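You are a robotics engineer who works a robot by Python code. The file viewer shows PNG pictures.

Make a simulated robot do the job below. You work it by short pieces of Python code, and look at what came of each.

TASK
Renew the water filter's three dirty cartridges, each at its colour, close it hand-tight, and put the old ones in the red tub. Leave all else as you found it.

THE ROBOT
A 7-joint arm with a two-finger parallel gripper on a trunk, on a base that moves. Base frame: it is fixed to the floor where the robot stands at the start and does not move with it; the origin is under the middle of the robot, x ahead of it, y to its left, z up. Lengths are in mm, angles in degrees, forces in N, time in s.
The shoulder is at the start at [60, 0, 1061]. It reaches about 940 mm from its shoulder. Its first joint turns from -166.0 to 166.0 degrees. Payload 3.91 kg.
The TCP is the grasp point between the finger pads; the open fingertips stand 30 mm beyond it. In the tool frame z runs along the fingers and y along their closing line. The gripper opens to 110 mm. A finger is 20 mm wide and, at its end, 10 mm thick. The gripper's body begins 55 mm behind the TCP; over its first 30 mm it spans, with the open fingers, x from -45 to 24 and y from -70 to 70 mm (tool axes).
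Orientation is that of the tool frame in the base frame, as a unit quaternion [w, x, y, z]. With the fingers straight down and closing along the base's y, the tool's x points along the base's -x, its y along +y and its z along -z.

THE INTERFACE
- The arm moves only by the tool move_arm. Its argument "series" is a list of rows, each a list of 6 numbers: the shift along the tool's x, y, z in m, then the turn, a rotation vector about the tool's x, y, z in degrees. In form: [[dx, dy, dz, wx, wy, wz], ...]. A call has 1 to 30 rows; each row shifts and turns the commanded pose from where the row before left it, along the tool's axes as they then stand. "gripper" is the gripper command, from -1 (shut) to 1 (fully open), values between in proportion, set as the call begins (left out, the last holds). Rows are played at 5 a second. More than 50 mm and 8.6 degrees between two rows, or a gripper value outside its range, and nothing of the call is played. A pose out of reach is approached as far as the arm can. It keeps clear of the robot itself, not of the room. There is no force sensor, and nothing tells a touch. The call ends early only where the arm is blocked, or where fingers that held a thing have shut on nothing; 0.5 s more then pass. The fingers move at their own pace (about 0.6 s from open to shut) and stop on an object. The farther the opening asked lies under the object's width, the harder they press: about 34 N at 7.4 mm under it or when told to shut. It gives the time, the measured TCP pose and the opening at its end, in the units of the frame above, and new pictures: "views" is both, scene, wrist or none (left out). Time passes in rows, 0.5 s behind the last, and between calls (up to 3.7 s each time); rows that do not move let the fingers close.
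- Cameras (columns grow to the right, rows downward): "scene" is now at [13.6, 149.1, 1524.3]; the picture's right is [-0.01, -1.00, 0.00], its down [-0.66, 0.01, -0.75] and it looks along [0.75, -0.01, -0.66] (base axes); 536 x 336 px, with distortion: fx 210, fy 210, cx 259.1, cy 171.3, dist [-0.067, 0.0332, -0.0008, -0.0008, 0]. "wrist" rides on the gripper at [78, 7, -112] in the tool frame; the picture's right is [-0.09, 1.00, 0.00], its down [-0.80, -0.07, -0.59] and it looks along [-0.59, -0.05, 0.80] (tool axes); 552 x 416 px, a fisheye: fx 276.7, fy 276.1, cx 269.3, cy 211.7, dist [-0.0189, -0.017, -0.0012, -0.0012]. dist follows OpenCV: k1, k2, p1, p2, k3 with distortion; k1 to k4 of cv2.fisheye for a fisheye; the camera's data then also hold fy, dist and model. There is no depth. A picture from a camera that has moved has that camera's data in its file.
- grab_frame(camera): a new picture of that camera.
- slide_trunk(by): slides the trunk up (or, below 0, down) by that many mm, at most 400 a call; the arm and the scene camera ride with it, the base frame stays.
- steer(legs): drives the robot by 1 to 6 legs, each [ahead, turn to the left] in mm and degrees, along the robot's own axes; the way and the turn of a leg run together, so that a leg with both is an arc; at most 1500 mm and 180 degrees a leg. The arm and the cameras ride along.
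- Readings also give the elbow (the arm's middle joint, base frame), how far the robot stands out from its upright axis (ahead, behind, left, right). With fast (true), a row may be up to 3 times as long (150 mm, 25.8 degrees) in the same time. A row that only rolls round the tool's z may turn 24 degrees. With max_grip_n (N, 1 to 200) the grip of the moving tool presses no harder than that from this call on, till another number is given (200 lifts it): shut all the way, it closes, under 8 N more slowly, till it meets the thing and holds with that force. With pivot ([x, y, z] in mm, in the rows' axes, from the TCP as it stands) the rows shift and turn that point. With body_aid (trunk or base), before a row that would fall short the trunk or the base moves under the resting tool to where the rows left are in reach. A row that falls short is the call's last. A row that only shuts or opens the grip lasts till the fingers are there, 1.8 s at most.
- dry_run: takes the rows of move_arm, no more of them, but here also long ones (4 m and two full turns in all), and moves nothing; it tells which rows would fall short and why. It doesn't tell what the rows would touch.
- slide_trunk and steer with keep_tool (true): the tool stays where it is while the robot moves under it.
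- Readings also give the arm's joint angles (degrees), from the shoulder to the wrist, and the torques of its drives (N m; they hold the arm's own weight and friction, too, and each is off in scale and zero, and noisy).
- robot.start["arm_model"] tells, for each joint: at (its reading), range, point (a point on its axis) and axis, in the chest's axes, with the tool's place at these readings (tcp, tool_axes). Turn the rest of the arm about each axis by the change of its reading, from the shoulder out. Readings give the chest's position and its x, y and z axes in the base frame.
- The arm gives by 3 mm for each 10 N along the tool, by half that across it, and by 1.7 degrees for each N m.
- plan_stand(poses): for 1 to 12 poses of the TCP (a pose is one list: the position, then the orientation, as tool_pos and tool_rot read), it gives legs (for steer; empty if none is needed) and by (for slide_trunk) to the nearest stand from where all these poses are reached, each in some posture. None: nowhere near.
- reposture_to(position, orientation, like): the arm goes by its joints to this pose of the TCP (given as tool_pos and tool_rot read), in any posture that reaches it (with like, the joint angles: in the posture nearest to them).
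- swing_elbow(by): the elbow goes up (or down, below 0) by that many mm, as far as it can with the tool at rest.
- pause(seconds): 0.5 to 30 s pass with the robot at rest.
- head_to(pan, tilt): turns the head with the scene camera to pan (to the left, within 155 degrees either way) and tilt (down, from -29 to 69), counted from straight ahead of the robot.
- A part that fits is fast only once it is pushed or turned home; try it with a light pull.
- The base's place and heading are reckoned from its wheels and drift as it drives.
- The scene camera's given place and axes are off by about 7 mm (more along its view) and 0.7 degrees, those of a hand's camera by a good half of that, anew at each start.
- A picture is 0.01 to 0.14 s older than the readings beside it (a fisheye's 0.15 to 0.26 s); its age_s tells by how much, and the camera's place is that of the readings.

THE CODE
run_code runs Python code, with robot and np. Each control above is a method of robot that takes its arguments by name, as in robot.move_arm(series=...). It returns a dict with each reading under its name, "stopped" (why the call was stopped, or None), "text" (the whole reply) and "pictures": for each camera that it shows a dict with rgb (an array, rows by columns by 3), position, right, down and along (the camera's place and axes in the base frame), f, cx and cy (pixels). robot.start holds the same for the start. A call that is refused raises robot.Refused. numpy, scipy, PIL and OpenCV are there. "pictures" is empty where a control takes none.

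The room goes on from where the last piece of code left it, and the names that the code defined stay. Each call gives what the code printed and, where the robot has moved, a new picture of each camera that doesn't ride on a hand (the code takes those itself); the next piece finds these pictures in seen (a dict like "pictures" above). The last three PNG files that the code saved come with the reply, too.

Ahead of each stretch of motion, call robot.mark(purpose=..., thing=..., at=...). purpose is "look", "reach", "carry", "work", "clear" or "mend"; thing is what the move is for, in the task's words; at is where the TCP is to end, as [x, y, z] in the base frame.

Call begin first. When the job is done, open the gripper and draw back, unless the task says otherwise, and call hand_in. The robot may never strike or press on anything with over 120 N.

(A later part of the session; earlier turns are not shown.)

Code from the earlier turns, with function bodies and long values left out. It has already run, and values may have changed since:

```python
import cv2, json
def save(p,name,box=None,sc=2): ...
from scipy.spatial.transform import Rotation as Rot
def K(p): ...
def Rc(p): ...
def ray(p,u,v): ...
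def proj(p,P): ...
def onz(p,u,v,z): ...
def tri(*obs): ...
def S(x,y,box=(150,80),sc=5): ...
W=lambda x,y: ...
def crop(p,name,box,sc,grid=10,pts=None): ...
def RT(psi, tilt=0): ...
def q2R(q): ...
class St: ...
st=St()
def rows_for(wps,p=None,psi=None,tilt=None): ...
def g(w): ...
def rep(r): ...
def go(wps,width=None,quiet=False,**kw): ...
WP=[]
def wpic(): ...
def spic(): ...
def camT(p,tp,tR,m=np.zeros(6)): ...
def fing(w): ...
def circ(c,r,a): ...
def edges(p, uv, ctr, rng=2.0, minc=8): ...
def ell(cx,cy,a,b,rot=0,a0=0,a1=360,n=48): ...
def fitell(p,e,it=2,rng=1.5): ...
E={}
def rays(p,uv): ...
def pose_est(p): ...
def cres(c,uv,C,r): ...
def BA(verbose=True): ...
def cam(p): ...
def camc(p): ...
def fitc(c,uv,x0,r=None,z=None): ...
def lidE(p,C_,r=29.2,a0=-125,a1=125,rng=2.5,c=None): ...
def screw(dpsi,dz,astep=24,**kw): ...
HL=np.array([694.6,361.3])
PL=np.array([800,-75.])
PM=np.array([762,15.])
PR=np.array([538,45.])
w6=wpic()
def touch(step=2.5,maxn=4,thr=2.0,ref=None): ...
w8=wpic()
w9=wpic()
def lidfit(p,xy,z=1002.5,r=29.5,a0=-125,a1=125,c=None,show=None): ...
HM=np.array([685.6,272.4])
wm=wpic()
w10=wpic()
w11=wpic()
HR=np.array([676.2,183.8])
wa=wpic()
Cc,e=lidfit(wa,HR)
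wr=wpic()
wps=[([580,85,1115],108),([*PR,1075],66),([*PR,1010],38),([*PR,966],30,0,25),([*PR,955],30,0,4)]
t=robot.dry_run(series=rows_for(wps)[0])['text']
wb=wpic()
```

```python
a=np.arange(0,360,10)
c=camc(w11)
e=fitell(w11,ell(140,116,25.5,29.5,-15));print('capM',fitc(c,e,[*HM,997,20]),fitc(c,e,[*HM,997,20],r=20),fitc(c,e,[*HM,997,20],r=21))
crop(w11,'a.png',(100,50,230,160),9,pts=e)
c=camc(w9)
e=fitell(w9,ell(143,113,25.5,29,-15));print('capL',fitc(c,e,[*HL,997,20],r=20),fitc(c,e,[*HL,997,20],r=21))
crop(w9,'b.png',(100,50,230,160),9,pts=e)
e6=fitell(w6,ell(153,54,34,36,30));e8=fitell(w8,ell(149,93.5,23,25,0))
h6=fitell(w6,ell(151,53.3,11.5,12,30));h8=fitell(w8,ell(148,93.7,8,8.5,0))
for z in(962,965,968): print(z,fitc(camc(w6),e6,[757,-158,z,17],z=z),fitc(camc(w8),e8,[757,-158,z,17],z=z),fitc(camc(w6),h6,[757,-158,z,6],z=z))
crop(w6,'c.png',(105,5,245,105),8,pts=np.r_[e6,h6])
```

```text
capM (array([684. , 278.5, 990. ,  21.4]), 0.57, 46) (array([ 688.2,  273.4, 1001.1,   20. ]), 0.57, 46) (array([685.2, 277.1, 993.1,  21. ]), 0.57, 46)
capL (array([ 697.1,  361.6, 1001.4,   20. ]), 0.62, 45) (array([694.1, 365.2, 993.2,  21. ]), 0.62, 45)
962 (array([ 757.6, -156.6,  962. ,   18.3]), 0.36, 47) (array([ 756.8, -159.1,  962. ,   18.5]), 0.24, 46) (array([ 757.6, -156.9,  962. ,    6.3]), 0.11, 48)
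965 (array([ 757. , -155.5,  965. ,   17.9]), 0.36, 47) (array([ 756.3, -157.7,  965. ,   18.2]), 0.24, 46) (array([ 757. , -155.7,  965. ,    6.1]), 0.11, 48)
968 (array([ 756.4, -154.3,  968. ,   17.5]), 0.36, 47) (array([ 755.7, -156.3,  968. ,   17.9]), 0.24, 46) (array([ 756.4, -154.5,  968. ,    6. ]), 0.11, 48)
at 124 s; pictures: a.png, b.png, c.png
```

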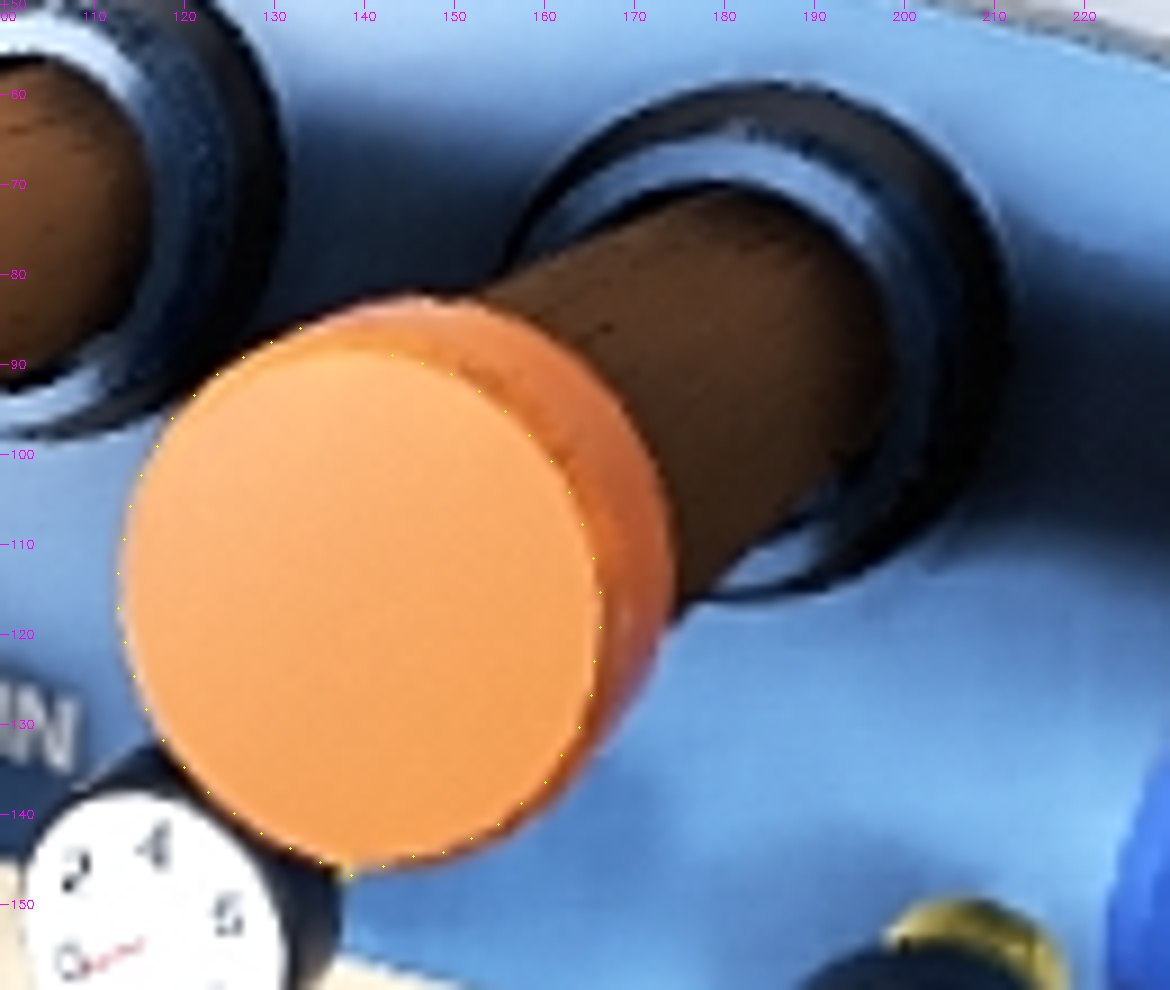

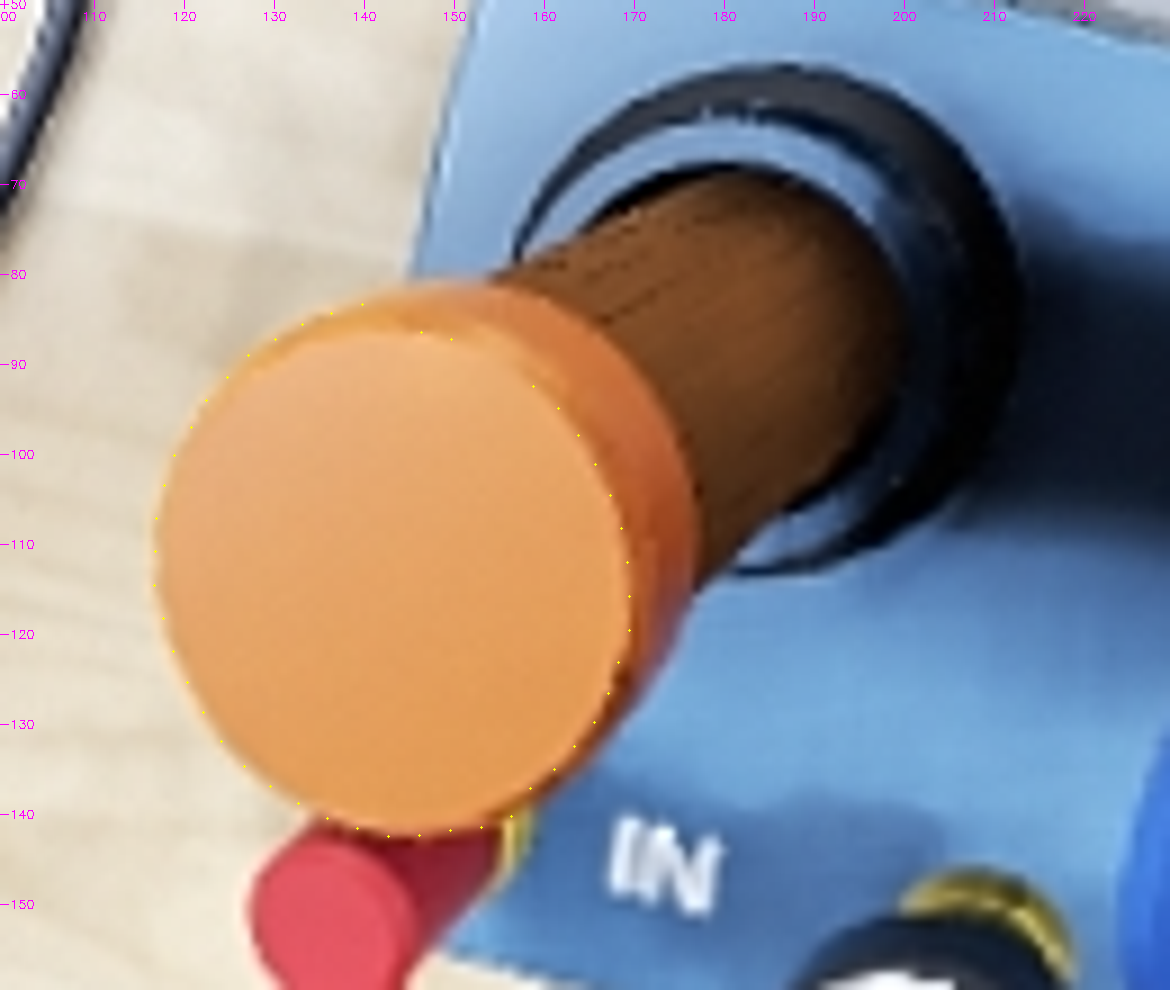

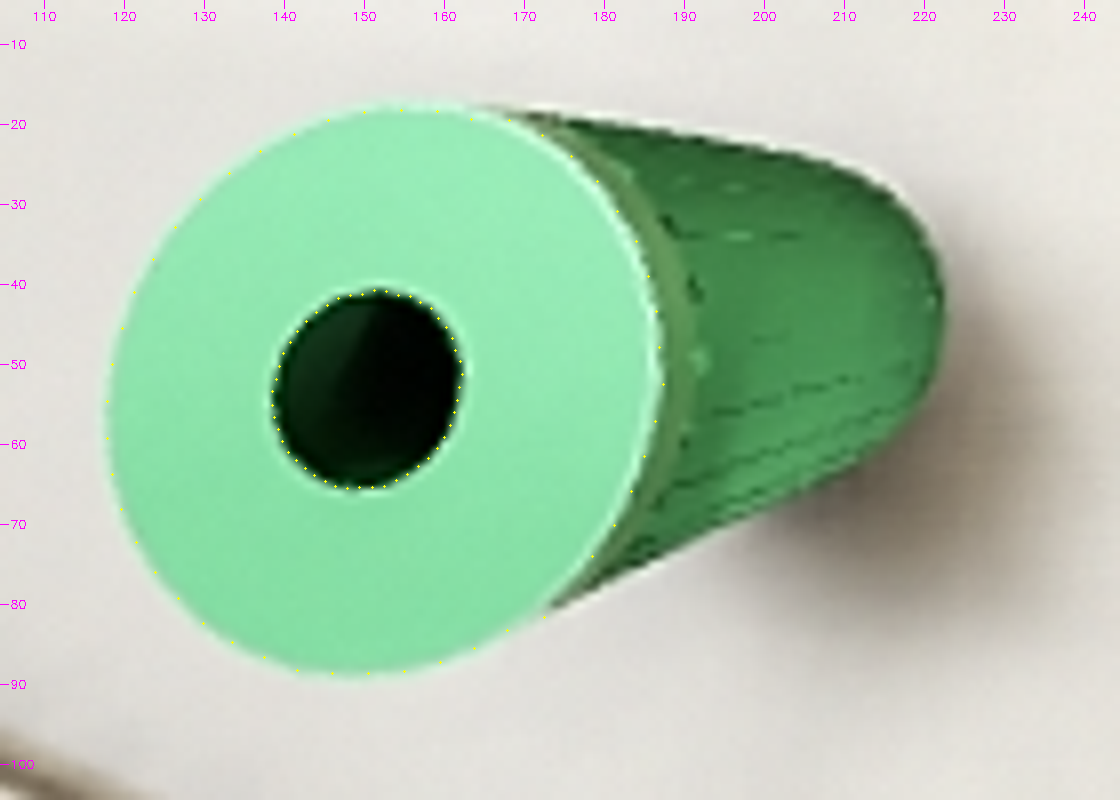

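```python
def zat(c,uv,xy,r):
    # height at which a pixel's ray first meets a vertical cylinder
    d=rays(c,uv)[0];o=c['position'];q=o[:2]-xy;A=d[:2]@d[:2];B=2*q@d[:2];Cq=q@q-r*r;D=B*B-4*A*Cq
    return round(float(o[2]+d[2]*(-B-np.sqrt(max(D,0)))/2/A),1)
print('cap lower',zat(camc(w11),[171,98],HM,21),zat(camc(w9),[173,94],HL,21),'top',zat(camc(w11),[162,101],HM,19.5))
print('collar top',zat(camc(w11),[196,79],HM,18),zat(camc(w9),[197,76],HL,18))
robot.mark(purpose='clear',thing='right filter housing',at=[*PR,1040])
go([(None,),([*PR,1040],22,0,25)],width=74)
w12=wpic();lidfit(w12,PR,z=968,a0=-175,a1=175)
robot.mark(purpose='reach',thing='cap of the right cartridge',at=[*HR,1019])
go([([580,85,1065],14),([*HR,1060],-6)],width=60)
w13=wpic()
uv=np.r_[proj(camc(w13),circ([*HR,999],19.5,a)),proj(camc(w13),circ([*HR,986],21,a))]
crop(w13,'a.png',(200,50,340,190),7,pts=uv);save(w13,'b.png');save(w12,'c.png')
```

```text
cap lower 985.7 984.8 top 996.6
collar top 904.7 902.3
t 125.3 cmd [ 538.   45. 1040.] 22.0 0.0 err [ 1.2 -1.2  3.3] rot [-0.04, 0.22, -0.1] w 74.4 
   q [109.3, 25.4, 84.6, 122.6, -30.2, 58.7, -33.5] tau [-0.63, -7.16, 4.35, -6.07, -0.01, 0.05, -0.03] 
fixed z (array([538.2,  45.2, 968. ,  29.5]), 0.28, 44) free z [538.5  45.3 967.3  29.5] by readings [540.   44.2 968.   29.5]
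t 127.0 cmd [ 676.2  183.8 1060. ] -6.0 0.0 err [0.2 0.7 1.8] rot [0.02, 0.34, -0.31] w 60.3 
   q [65.8, 23.6, 67.1, 111.1, -24.9, 62.0, 14.7] tau [0.05, -10.13, 4.39, -6.42, 0.08, -0.13, -0.04]
at 127 s; pictures: scene, a.png, b.png, c.png
```

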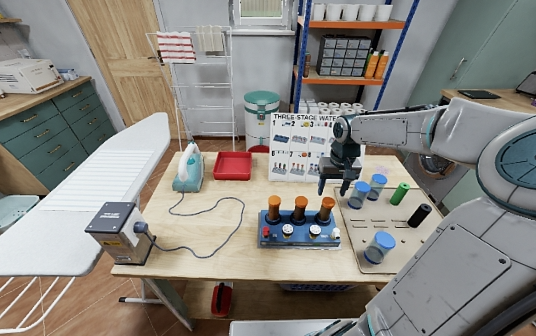

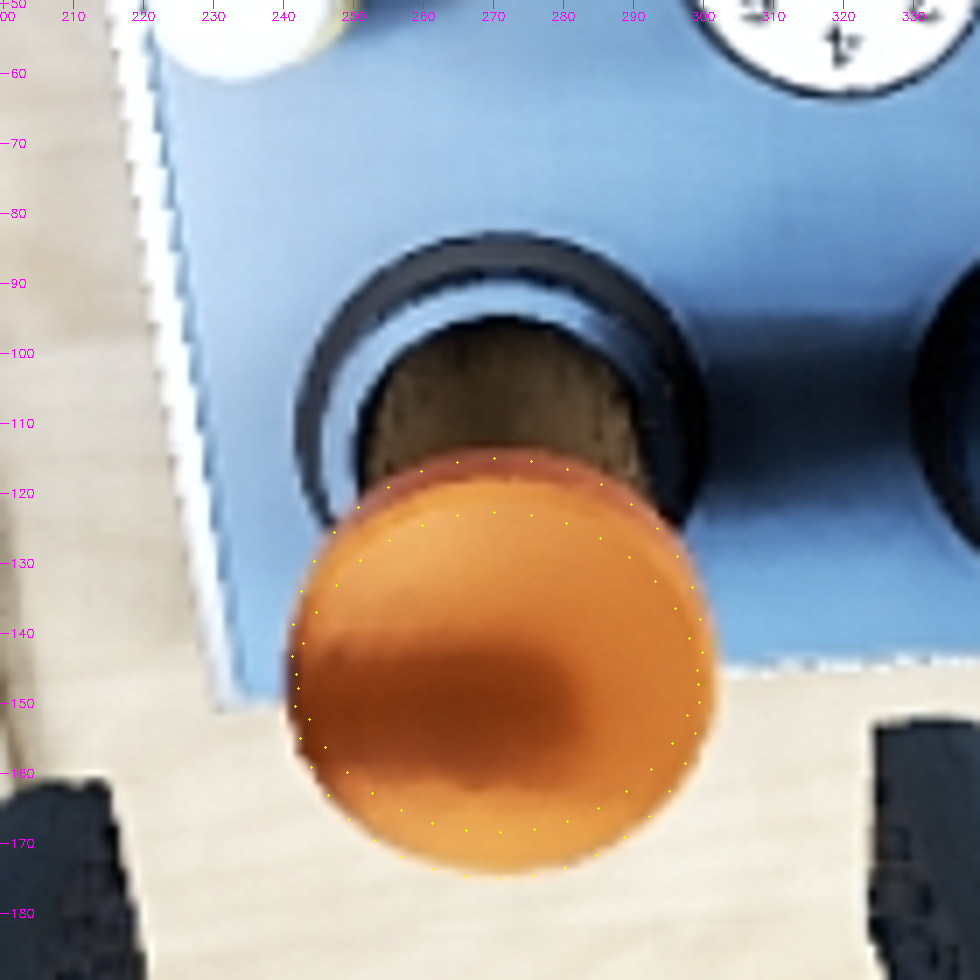

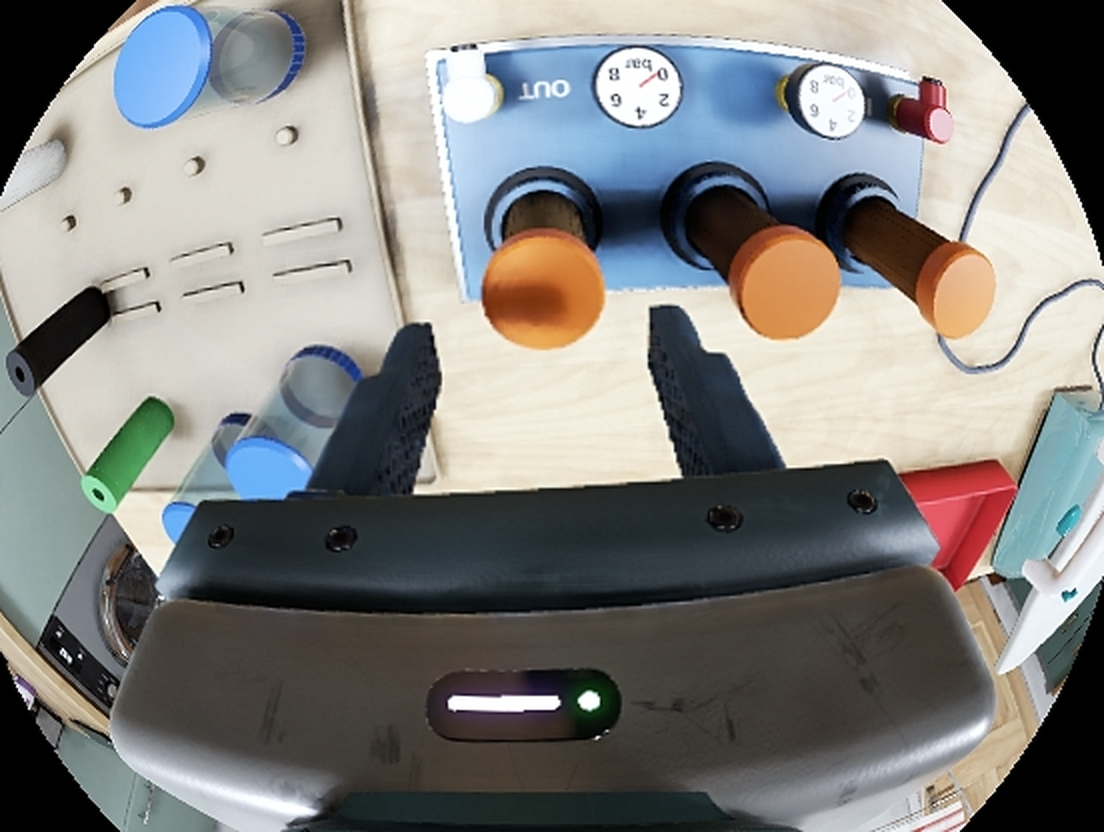

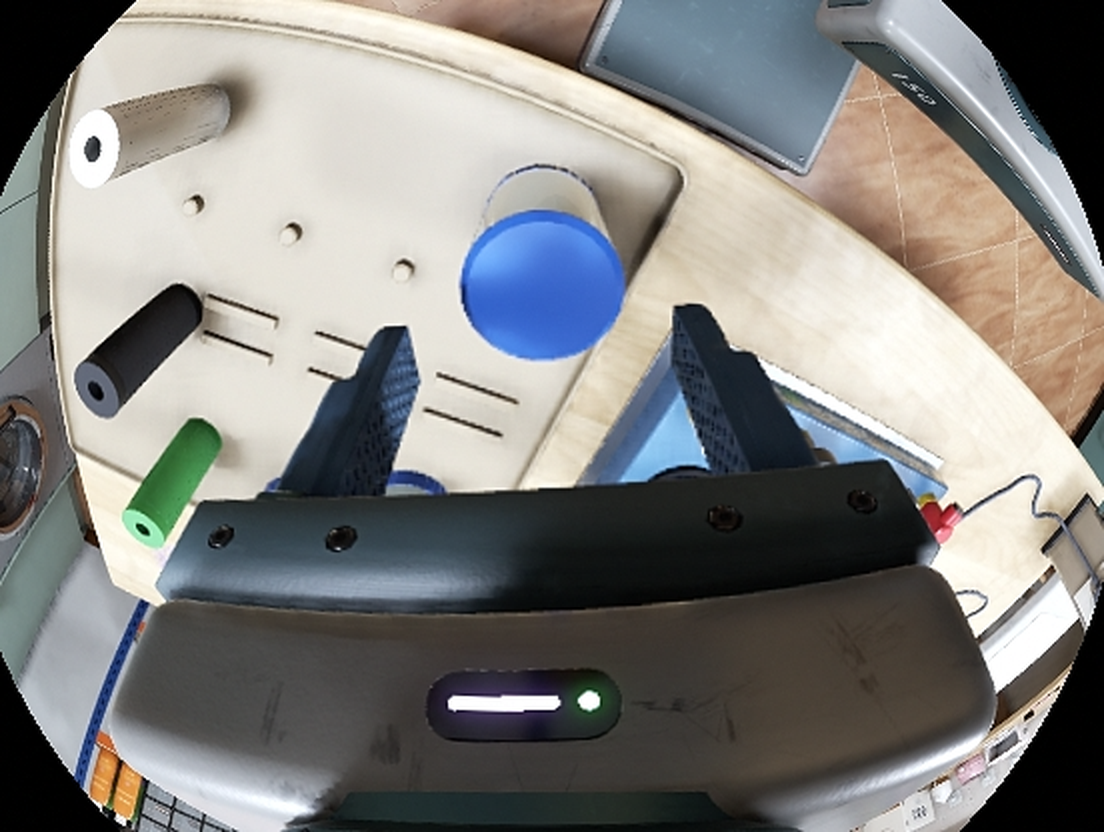

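```python
go([([*HR,1030],),([*HR,1017],None,None,13)],width=58)
wa=wpic()
go([(None,)],width=0)
wcapR0=wpic()
robot.mark(purpose='work',thing='cap of the right cartridge',at=[*HR,1040])
go([([*HR,1023],None,None,3)])
wb=wpic()
crop(wa,'a.png',(180,70,360,230),5);crop(wcapR0,'b.png',(180,70,360,230),5);crop(wb,'c.png',(180,70,360,230),5)
```

```text
t 127.7 cmd [ 676.2  183.8 1017. ] -6.0 0.0 err [ 1.8 -2.4  0.9] rot [-0.01, -0.11, -0.19] w 57.3 
   q [62.2, 26.8, 62.4, 114.7, -29.1, 55.6, 17.7] tau [0.33, -12.24, 4.56, -5.82, 0.06, -0.12, 0.04] 
t 128.7 cmd [ 676.2  183.8 1017. ] -6.0 0.0 err [ 3.1 -2.4  1.1] rot [-0.12, -0.11, -0.19] w 41.8 
   q [62.2, 26.8, 62.4, 114.6, -29.0, 55.7, 17.6] tau [-0.33, -11.07, 4.23, -5.96, -0.02, -0.07, 0.01] 
t 129.4 cmd [ 676.2  183.8 1023. ] -6.0 0.0 err [ 2.2 -1.3  0.7] rot [-0.12, -0.11, -0.19] w 41.8 
   q [62.6, 26.2, 62.9, 114.2, -28.3, 56.3, 17.1] tau [-0.22, -11.23, 4.47, -6.04, 0.05, 0.01, -0.02]
at 129 s; pictures: scene, a.png, b.png, c.png
```

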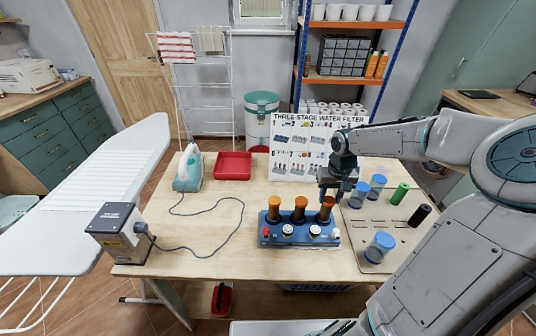

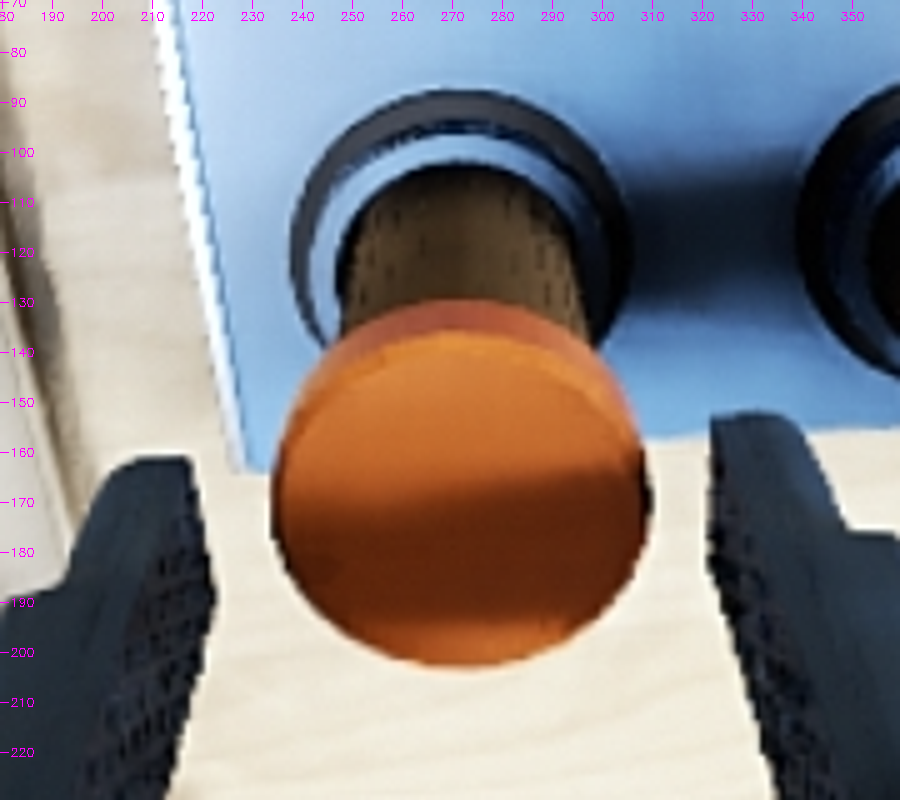

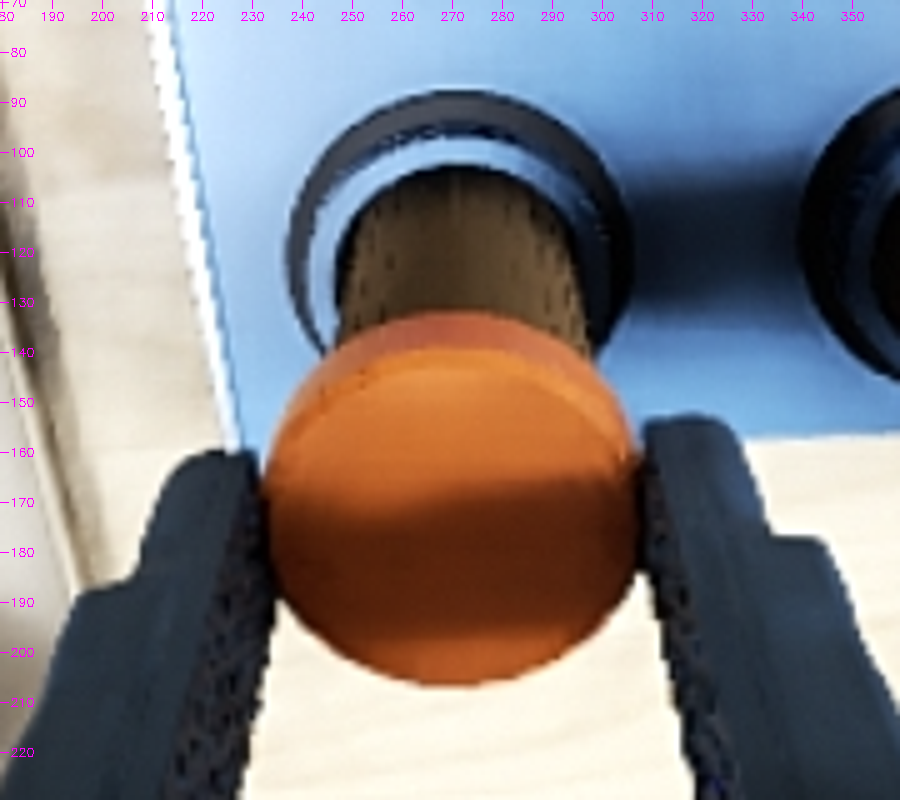

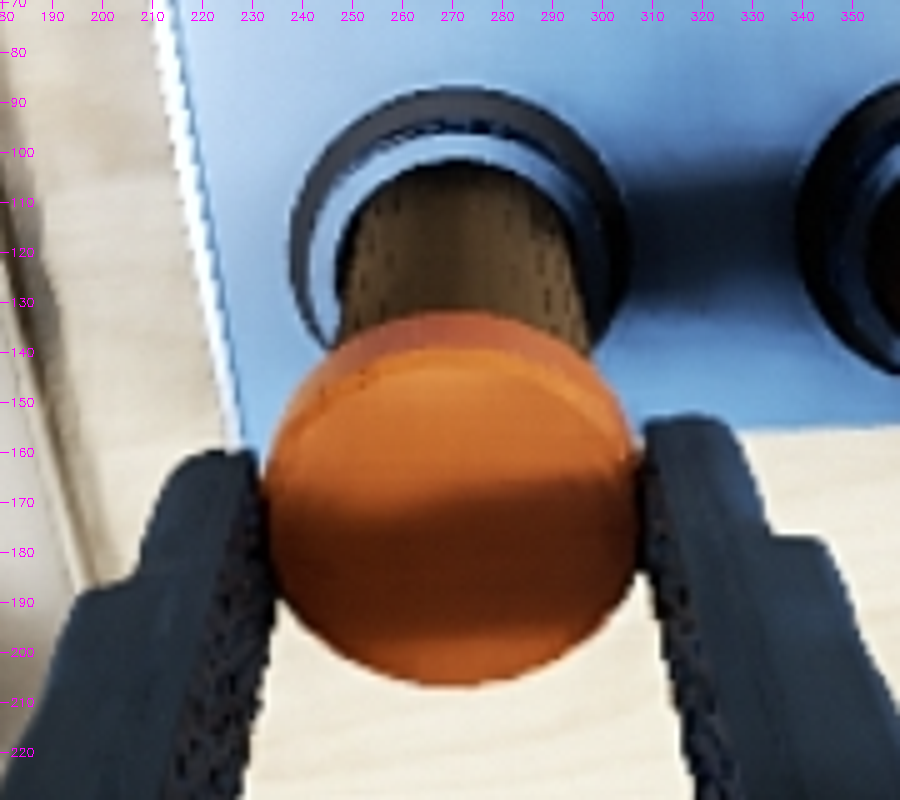

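```python
robot.mark(purpose='carry',thing='cap of the right cartridge',at=[*PR,1004])
go([([*HR,1036],None,None,7),([*HR,1052],None,None,16),([640,148,1058],2)])
wb=wpic();s=spic()
crop(wb,'a.png',(180,70,440,250),4.5);crop(s,'b.png',(280,170,410,280),9)
```

```text
t 130.9 cmd [ 640.  148. 1058.] 2.0 0.0 err [ 1.2 -1.3  1.3] rot [-0.11, -0.12, 0.06] w 41.8 
   q [78.5, 21.3, 72.2, 115.8, -23.7, 59.6, -0.4] tau [-0.86, -8.78, 3.72, -6.44, -0.02, -0.13, 0.04]
at 131 s; pictures: scene, a.png, b.png
```

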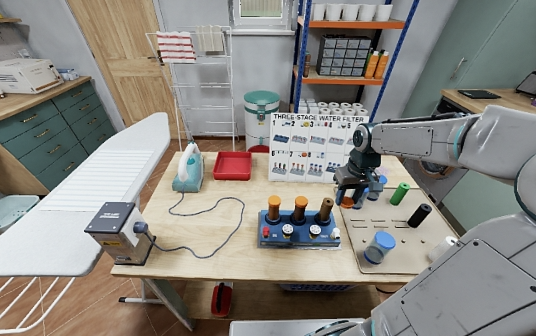

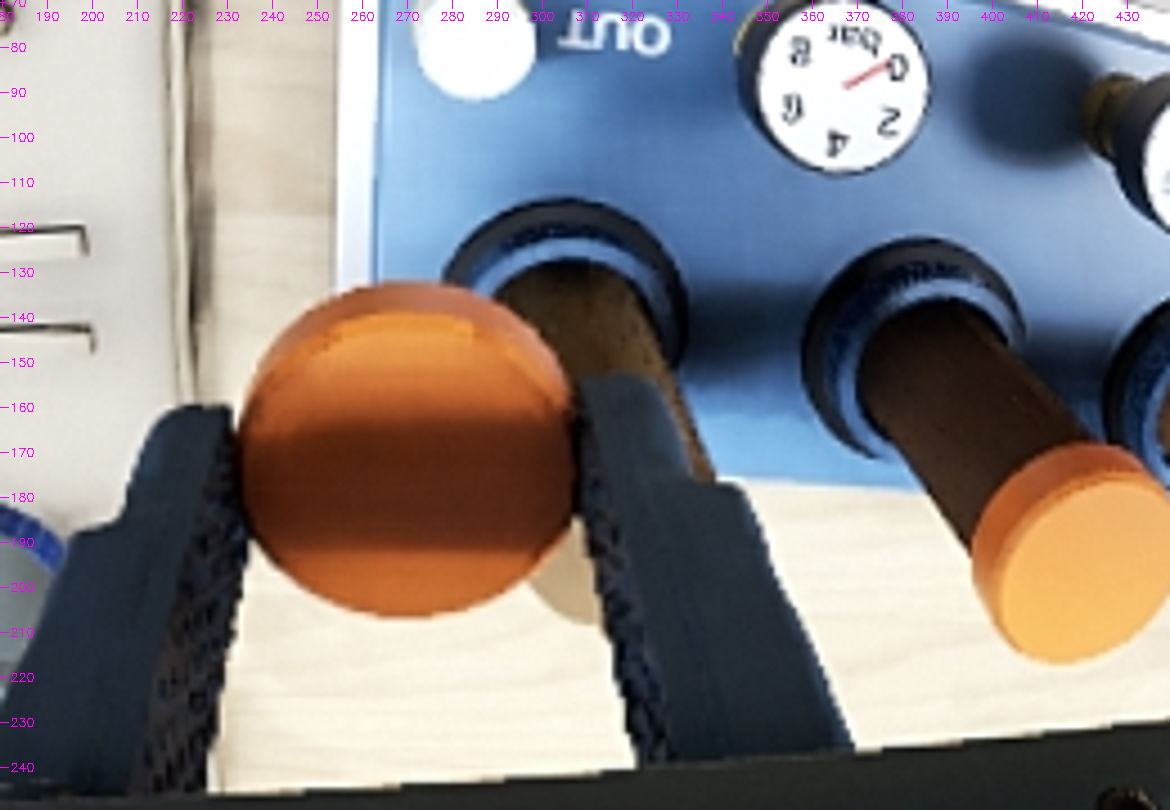

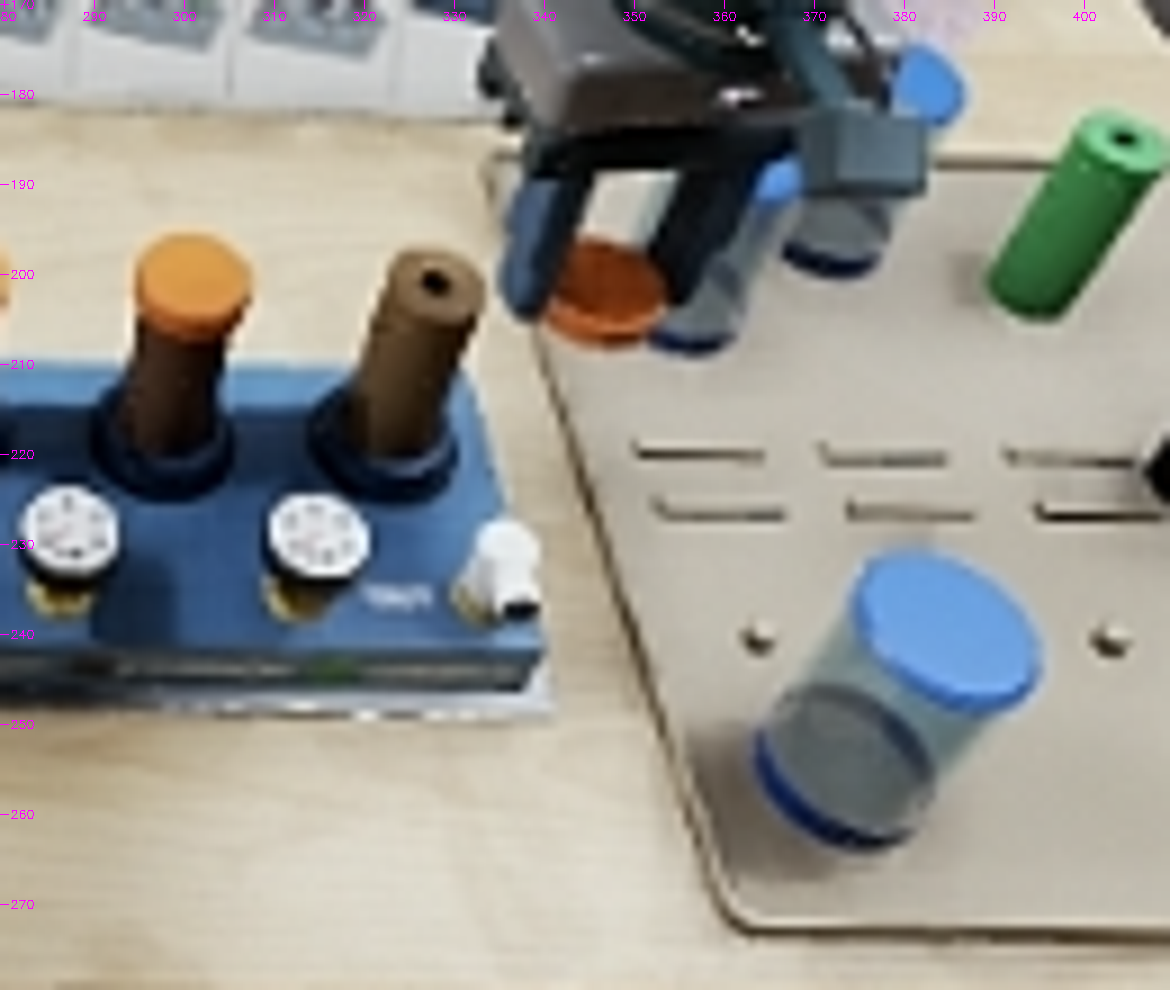

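```python
go([([560,66,1050],12),([*PR,1030],15,None,25),([*PR,1016],15,None,14)])
t0=st.r['joint torques']
go([([*PR,1004],None,None,4)])
wb=wpic();crop(wb,'a.png',(180,70,360,230),5)
```

```text
t 132.6 cmd [ 538.   45. 1016.] 15.0 0.0 err [-2.2  1.1  0. ] rot [-0.1, -0.13, -0.18] w 41.8 
   q [105.2, 24.2, 78.0, 125.3, -30.0, 53.2, -27.6] tau [-0.36, -7.57, 4.07, -6.1, -0.05, -0.18, 0.04] 
t 133.6 cmd [ 538.   45. 1004.] 15.0 0.0 err [-0.2  0.   0.5] rot [0.03, -0.23, -0.18] w 41.8 
   q [102.7, 25.1, 75.5, 126.0, -31.5, 51.7, -26.1] tau [-0.34, -8.47, 4.16, -5.2, -0.09, -0.14, 0.05]
at 134 s; pictures: scene, a.png
```

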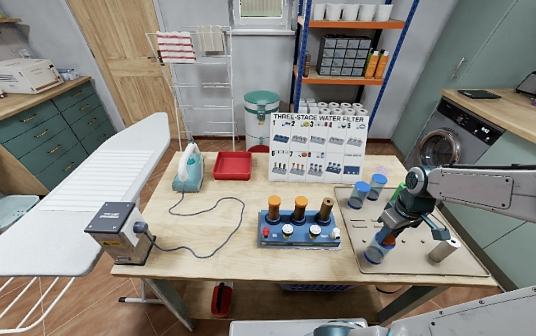

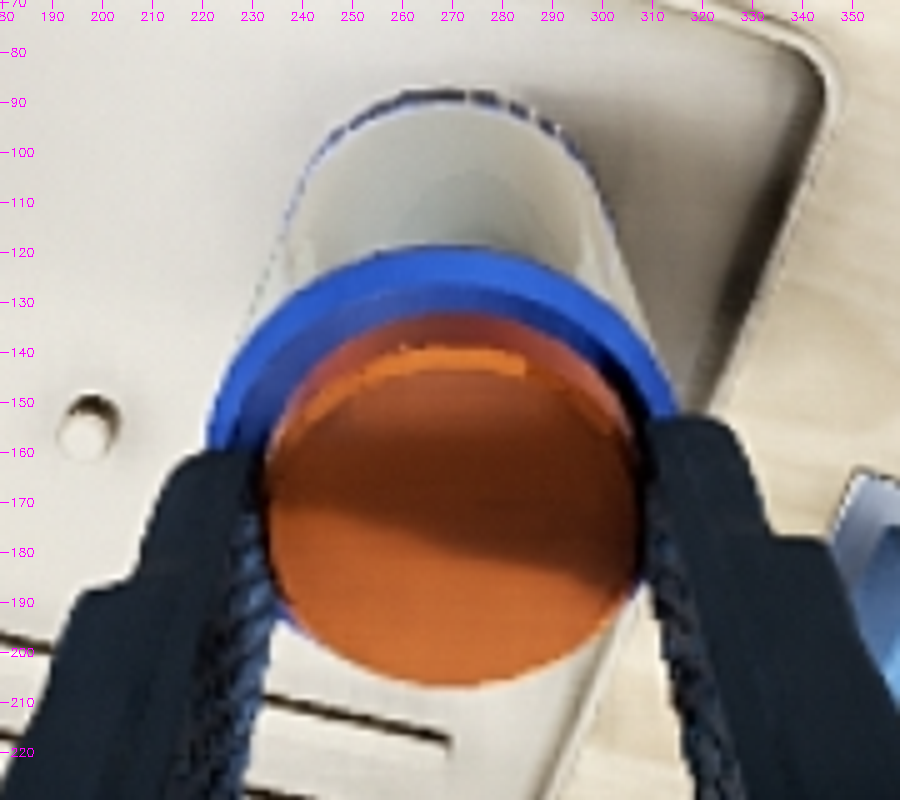

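```python
go([([*PR,1001.5],)])
wb2=wpic();crop(wb2,'a.png',(180,70,360,230),5)
def shift(p,q,box):
    A=cv2.cvtColor(np.asarray(p['rgb']).astype(np.uint8),cv2.COLOR_RGB2GRAY).astype(np.float32);B=cv2.cvtColor(np.asarray(q['rgb']).astype(np.uint8),cv2.COLOR_RGB2GRAY).astype(np.float32)
    x0,y0,x1,y1=box;Wm=np.float32([[1,0,x0],[0,1,y0]])
    cc,Wm=cv2.findTransformECC(A[y0:y1,x0:x1],B,Wm,cv2.MOTION_TRANSLATION,(3,200,1e-6),None,3)
    return [round(float(Wm[0,2]-x0),2),round(float(Wm[1,2]-y0),2)]
print(shift(wb,wb2,(185,143,210,167)),np.round(proj(camc(wb2),[590,-20,868])-proj(camc(wb),[590,-20,868]),2).tolist())
print(shift(wb,wb2,(235,112,305,127)),np.round(proj(camc(wb2),[510,38,968])-proj(camc(wb),[510,38,968]),2).tolist())
```

```text
t 134.0 cmd [ 538.    45.  1001.5] 15.0 0.0 err [0.1 0.  1.5] rot [0.03, -0.23, -0.18] w 41.8 
   q [102.3, 25.3, 75.1, 126.1, -31.8, 51.4, -25.9] tau [-0.26, -8.48, 4.19, -5.06, -0.04, -0.11, 0.06] 
[-0.58, 0.18] [[-0.57, 1.07]]
[0.23, -0.42] [[-0.06, 1.35]]
at 134 s; pictures: scene, a.png
```

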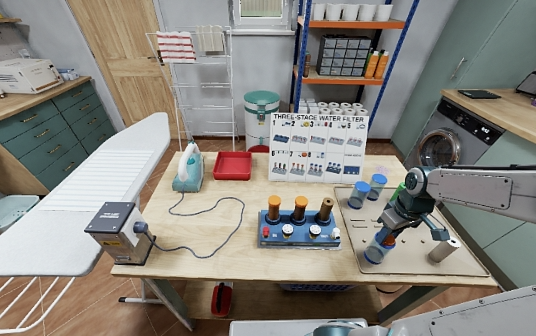

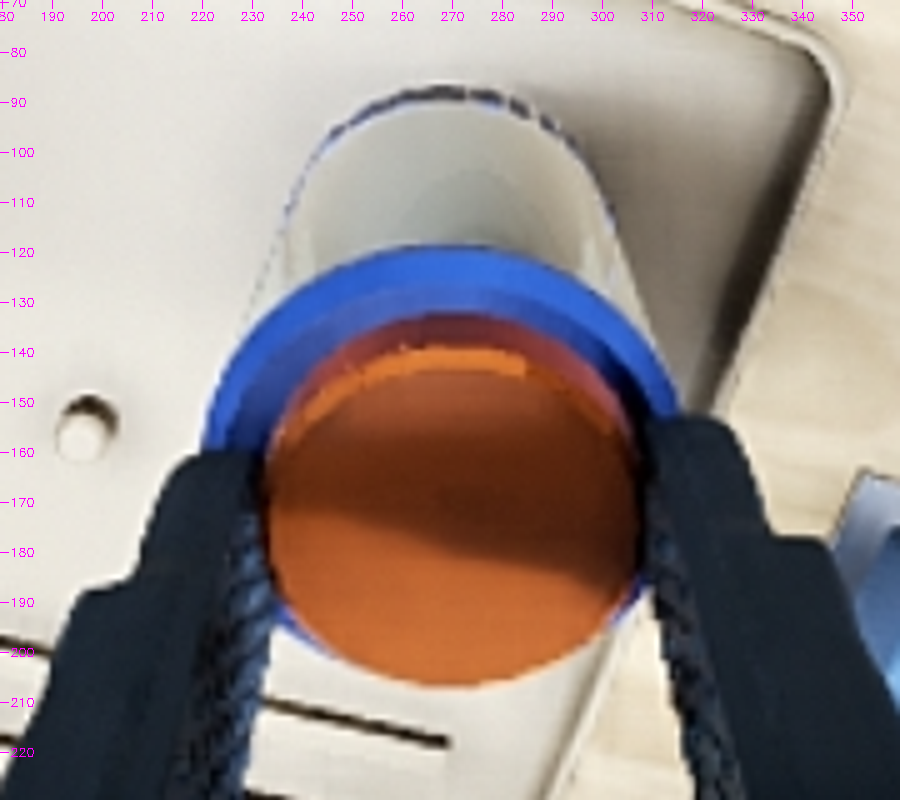

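```python
am=robot.start['arm_model']
def FK(r):
    q=np.array(r['joint angles'])-am['at'];R=np.eye(3);t=np.zeros(3)
    for a_,p_,d in zip(am['axis'],am['point'],q):
        a_=np.array(a_)/np.linalg.norm(a_);Ri=Rot.from_rotvec(a_*d,degrees=True).as_matrix();ti=np.array(p_)-Ri@p_
        t=R@ti+t;R=R@Ri
    Rch=Rot.from_euler('z',-3.4,degrees=True).as_matrix()
    return np.array([204.8,299.2,1061])+Rch@(R@am['tcp']+t),Rch@R@np.array(am['tool_axes']).T
go([([*PR,999.5],)])
for p_,ps,ti,r_ in st.log:
    f,Rf=FK(r_);print(p_,round(ps),f-p_,Rot.from_matrix(Rf@RT(ps,ti).T).as_rotvec(degrees=True),np.array(r_['tool_pos'])-p_,r_['chest position'])
```

```text
t 134.7 cmd [538.   45.  999.5] 15.0 0.0 err [ 0.5 -0.5  3.5] rot [-0.1, -0.13, -0.18] w 41.8 
   q [102.1, 25.4, 74.9, 126.1, -31.9, 51.4, -25.9] tau [-0.57, -8.43, 3.71, -4.51, 0.08, -0.06, -0.03] 
[ 665.  351. 1090.] -77 [ 1.6 -0.6  0.2] [-0.2  0.2  0.1] [ 0.8 -0.6 -0.7] [204.5, 299.2, 1060.9]
[ 703.  363. 1060.] -150 [ 1.9 -0.2  1.3] [-0.2 -0.2  0.1] [ 1.3  0.1 -0.9] [204.7, 299.2, 1061.0]
[694.5 361.  992. ] -150 [-0.1 -1.3 -0.4] [-0.2  0.2  0.1] [-0.2 -1.7 -0.2] [204.5, 299.3, 1061.0]
[695.2 361.4 992. ] -150 [-1.  -0.7 -0.4] [-0.1  0.2  0. ] [-0.9 -1.7 -0.4] [204.6, 299.3, 1060.9]
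[695.2 361.4 992. ] -142 [-0.3 -0.7 -0.5] [-0.2  0.1 -0.5] [-0.9 -1.7 -0.4] [204.3, 299.1, 1061.0]
[695.2 361.4 992. ] -118 [-0.2 -0.4 -0.2] [-0.2  0.  -0.3] [-0.9 -1.7 -0.2] [203.8, 299.4, 1061.6]
[695.2 361.4 993.5] 22 [-0.8 -0.7 -0.6] [ 0.1 -0.1  0.3] [-2.3 -1.7 -0.6] [203.5, 299.2, 1060.4]
[695.2 361.4 997. ] 188 [-0.5 -0.4 -2.5] [ 0.  -0.1  0.4] [-1.1 -1.1 -3. ] [203.7, 299.3, 1060.8]
[695.2 361.4 997.2] 216 [-1.2 -0.6 -2.6] [-0.  -0.   0.1] [-1.1 -1.1 -3. ] [204.4, 298.9, 1061.5]
[694.6 361.3 995. ] -144 [1.3 0.2 0.9] [0.1 0.  0. ] [ 1.  -1.1 -0.6] [204.2, 298.8, 1061.2]
[694.6 361.3 995. ] -144 [ 0.7 -0.6  0.4] [ 0.1  0.1 -0.1] [ 0.6 -0.8  1.5] [204.0, 299.1, 1061.2]
[694.6 361.3 998.5] -24 [-0.7 -0.9 -1.2] [-0.   0.1 -0.2] [-2.  -1.1 -0.8] [204.2, 299.1, 1061.0]
[ 694.6  361.3 1001.8] 72 [-0.6 -2.2 -4.3] [-0.1  0.   0.2] [-0.1 -0.9 -5.7] [204.8, 299.1, 1061.4]
[ 694.6  361.3 1001.8] 144 [ 1.2 -1.9 -2.8] [-0.1 -0.2 -0. ] [ 1.4 -0.5 -5.3] [204.8, 299.0, 1061.0]
[ 694.6  361.3 1002.1] 216 [ 1.1 -0.8 -2.7] [ 0.1 -0.2  0.4] [ 1.3 -0.1 -4.1] [205.4, 299.8, 1060.3]
[694.6 361.3 998. ] -144 [ 2.1 -2.  -0.1] [ 0.1  0.2 -0.1] [ 1.3 -1.3  0. ] [203.4, 297.7, 1061.1]
[694.6 361.3 998. ] -144 [ 1.8 -0.5 -0. ] [ 0.2  0.2 -0. ] [ 1.1 -0.7 -0.6] [203.4, 297.7, 1061.0]
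[ 694.6  361.3 1003.6] -72 [ 0.9 -1.2 -3.7] [ 0.1  0.1 -0. ] [-0.6 -1.1 -4.7] [205.2, 298.0, 1060.5]
[ 694.6  361.3 1004.2] 0 [ 1.3 -1.8 -4.6] [-0.2 -0.1 -0.2] [-0.1 -1.4 -5. ] [205.1, 298.0, 1061.0]
[ 694.6  361.3 1004.8] 72 [ 1.2 -2.3 -3.5] [ 0.1 -0.3  0.2] [ 1.5 -1.6 -4.4] [205.5, 298.1, 1060.4]
[ 694.6  361.3 1005.4] 144 [ 0.9 -1.3 -3.7] [ 0.1 -0.3  0.1] [ 0.7 -1.5 -4.6] [205.4, 298.1, 1060.3]
[ 694.6  361.3 1006. ] 216 [ 1.  -1.8  0.7] [-0.3 -0.1 -0.2] [ 0.5 -1.1  0.6] [204.7, 298.0, 1060.6]
[ 694.6  361.3 1125. ] 216 [-1.5 -1.6  1.7] [-0.2 -0.1 -0.4] [-1.5 -1.3  1.2] [205.6, 299.1, 1060.2]
[800. -75. 978.] 30 [-0.2 -2.6 -0.1] [-0.1  0.3 -0. ] [-0.3 -3.6  0. ] [203.7, 299.9, 1059.6]
[800. -75. 959.] 30 [ 0.5 -0.9  1.2] [-0.2  0.2  0.1] [-0.9 -2.2 -1. ] [203.6, 300.1, 1059.6]
[800.  -75.  956.5] 30 [ 0.6 -0.2  0.9] [-0.2  0.2 -0. ] [-0.4 -0.2 -0.8] [203.7, 300.0, 1059.6]
[800. -75. 954.] 30 [ 1.  -1.1  3.3] [-0.2  0.1 -0. ] [-0.5 -0.4  1.4] [203.3, 300.2, 1059.8]
[ 800.  -75. 1030.] 5 [ 0.4 -1.4  2.4] [-0.1  0.  -0.2] [-0.6 -1.6  0.7] [203.6, 300.0, 1059.6]
[ 684.5  272.3 1055. ] -162 [0.8 0.8 0.9] [ 0.1  0.3 -0.1] [-0.1  0.8 -0.3] [204.0, 299.1, 1061.7]
[685. 273. 992.] -160 [0.6 0.2 0.3] [ 0.2  0.2 -0.2] [-0.2  0.   0.1] [203.8, 299.2, 1061.8]
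[685. 273. 992.] -160 [ 1.6 -0.8  0.6] [ 0.1 -0.  -0.3] [ 0.  -2.  -0.1] [204.2, 298.8, 1061.8]
[685. 273. 992.] -158 [ 1.6 -0.8  0.7] [ 0.1 -0.  -1. ] [ 0.  -2.  -0.1] [204.3, 299.1, 1061.8]
[685. 273. 992.] -157 [ 1.3 -0.6  0.2] [ 0.1  0.1 -0.7] [ 0.  -2.  -0.1] [204.1, 298.8, 1061.7]
[685. 273. 992.] -154 [ 1.2 -1.1 -0.2] [ 0.1  0.2 -0.2] [ 0.  -2.  -0.1] [203.9, 299.1, 1061.8]
[685. 273. 995.] 206 [ 1.4 -1.3  1.3] [ 0.2 -0.3 -0.2] [ 1.3 -1.2 -0.1] [204.2, 299.1, 1061.3]
[685. 273. 995.] -160 [ 1.6 -0.9  0.5] [ 0.3  0.  -0.3] [ 1.4  1.  -1.8] [204.2, 299.1, 1058.4]
[685. 273. 995.] -160 [ 1.6 -0.4 -0.2] [-0.   0.1 -0.2] [ 1.5  0.5 -1.8] [204.2, 298.8, 1058.4]
[685. 273. 998.] 206 [ 1.8 -0.8 -0.4] [-0.  -0.1  0.1] [ 1.8 -0.7 -0.3] [205.5, 298.6, 1061.5]
[685. 273. 998.] -160 [ 1.6 -0.4  1.1] [-0.2  0.2 -0.5] [ 2.2 -0.6  1.1] [205.5, 298.6, 1061.1]
[685. 273. 998.] -160 [ 2.3 -0.5  1.6] [-0.2  0.1 -0.1] [ 2.4 -0.8  1.3] [205.5, 298.5, 1061.1]
[ 685.  273. 1006.] 206 [ 1.  -1.2  0.2] [0.1 0.2 0. ] [ 0.7 -1.6 -1.4] [204.2, 299.4, 1060.0]
[ 685.6  272.4 1125. ] 190 [ 2.5 -1.4  0.7] [-0.   0.   0.1] [ 2.1 -2.   1.5] [204.7, 298.5, 1061.5]
[762.   15.  954.5] 20 [ 0.3 -1.4  3.1] [-0.1  0.   0.1] [-0.2 -1.   2.5] [204.2, 298.7, 1061.1]
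[ 762.   15. 1040.] -13 [-0.8 -2.2 -0.3] [ 0.   0.1 -0.1] [-2.  -1.4 -0.5] [204.3, 298.8, 1061.3]
[ 676.3  183.6 1050. ] -162 [ 0.1 -1.   1.2] [ 0.1  0.2 -0.5] [ 0.7 -0.9  1. ] [204.6, 298.6, 1061.3]
[676.2 183.8 992. ] -168 [ 2.1 -1.  -0.3] [ 0.1 -0.   0.1] [ 1.9 -2.   0.5] [203.6, 299.8, 1061.2]
[676.2 183.8 992. ] -168 [ 1.7 -1.5  0.4] [ 0.1  0.  -0. ] [ 1.4 -1.5  0.7] [203.4, 299.9, 1061.2]
[676.2 183.8 995. ] 198 [ 1.6 -1.7  0.8] [ 0.2 -0.2  0. ] [-0.1 -2.2  0.3] [203.9, 299.3, 1059.8]
[676.2 183.8 995. ] -168 [ 1.9 -0.9  0.8] [ 0.1  0.3 -0.3] [ 1.  -2.9 -0.8] [203.9, 299.0, 1061.6]
[676.2 183.8 995. ] -168 [ 2.3 -0.9  0.8] [ 0.   0.2 -0.3] [ 0.4 -1.7  0.3] [203.9, 299.1, 1061.6]
[676.2 183.8 998. ] 198 [ 1.4 -0.7  1.3] [ 0.1  0.1 -0.1] [ 1.2 -1.2  0.6] [204.2, 299.1, 1061.4]
[676.2 183.8 998. ] -168 [ 1.6 -1.9  0.6] [-0.   0.2 -0.4] [ 1.2 -3.5  0.8] [203.9, 298.9, 1061.7]
[676.2 183.8 998. ] -168 [ 1.6 -1.9  0.6] [-0.   0.2 -0.4] [ 1.5 -1.2 -0.1] [203.9, 299.4, 1061.7]
[ 676.2  183.8 1006. ] 198 [ 1.6 -1.4  2.1] [-0.3 -0.1 -0.3] [ 1.7 -1.3  0.5] [204.1, 299.1, 1061.4]
[ 676.2  183.8 1125. ] 175 [-3.  -2.8 -0.5] [ 0.2  0.1 -0.2] [-4.  -2.4 -1.3] [204.2, 298.8, 1061.6]
[538.  45. 955.] 30 [ 1.2 -1.   1.7] [ 0.1 -0.1 -0. ] [-0.8  0.   1.7] [203.8, 299.1, 1061.5]
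[ 538.   45. 1040.] 22 [ 2.  -1.6  3.5] [-0.1  0.1 -0.3] [ 1.2 -1.2  3.3] [204.0, 298.9, 1061.2]
[ 676.2  183.8 1060. ] -6 [1.6 0.6 2.3] [-0.2  0.4 -0.2] [0.2 0.7 1.8] [203.5, 298.9, 1061.6]
[ 676.2  183.8 1017. ] -6 [ 2.4 -2.7  0.7] [-0.1 -0.2 -0.3] [ 1.8 -2.4  0.9] [204.0, 299.0, 1061.7]
[ 676.2  183.8 1017. ] -6 [ 2.6 -2.7  1.2] [-0.1 -0.1 -0.3] [ 3.1 -2.4  1.1] [203.9, 299.1, 1061.6]
[ 676.2  183.8 1023. ] -6 [ 3.  -2.2  1.3] [-0.1 -0.3 -0.3] [ 2.2 -1.3  0.7] [203.8, 299.1, 1061.6]
[ 640.  148. 1058.] 2 [ 1.2 -1.3  0.9] [-0.1 -0.  -0. ] [ 1.2 -1.3  1.3] [204.1, 299.1, 1061.6]
[ 538.   45. 1016.] 15 [-0.8 -0.4  0.9] [-0.1 -0.2 -0.1] [-2.2  1.1  0. ] [203.7, 299.3, 1061.3]
[ 538.   45. 1004.] 15 [0.6 0.1 1.1] [-0.  -0.1 -0.2] [-0.2  0.   0.5] [204.0, 299.0, 1061.2]
[ 538.    45.  1001.5] 15 [1.1 0.1 1.6] [-0.  -0.2 -0.1] [0.1 0.  1.5] [203.9, 299.0, 1061.2]
[538.   45.  999.5] 15 [ 1.1 -0.   2.8] [ 0.  -0.1 -0. ] [ 0.5 -0.5  3.5] [203.7, 299.1, 1061.3]
at 135 s; pictures: scene
```

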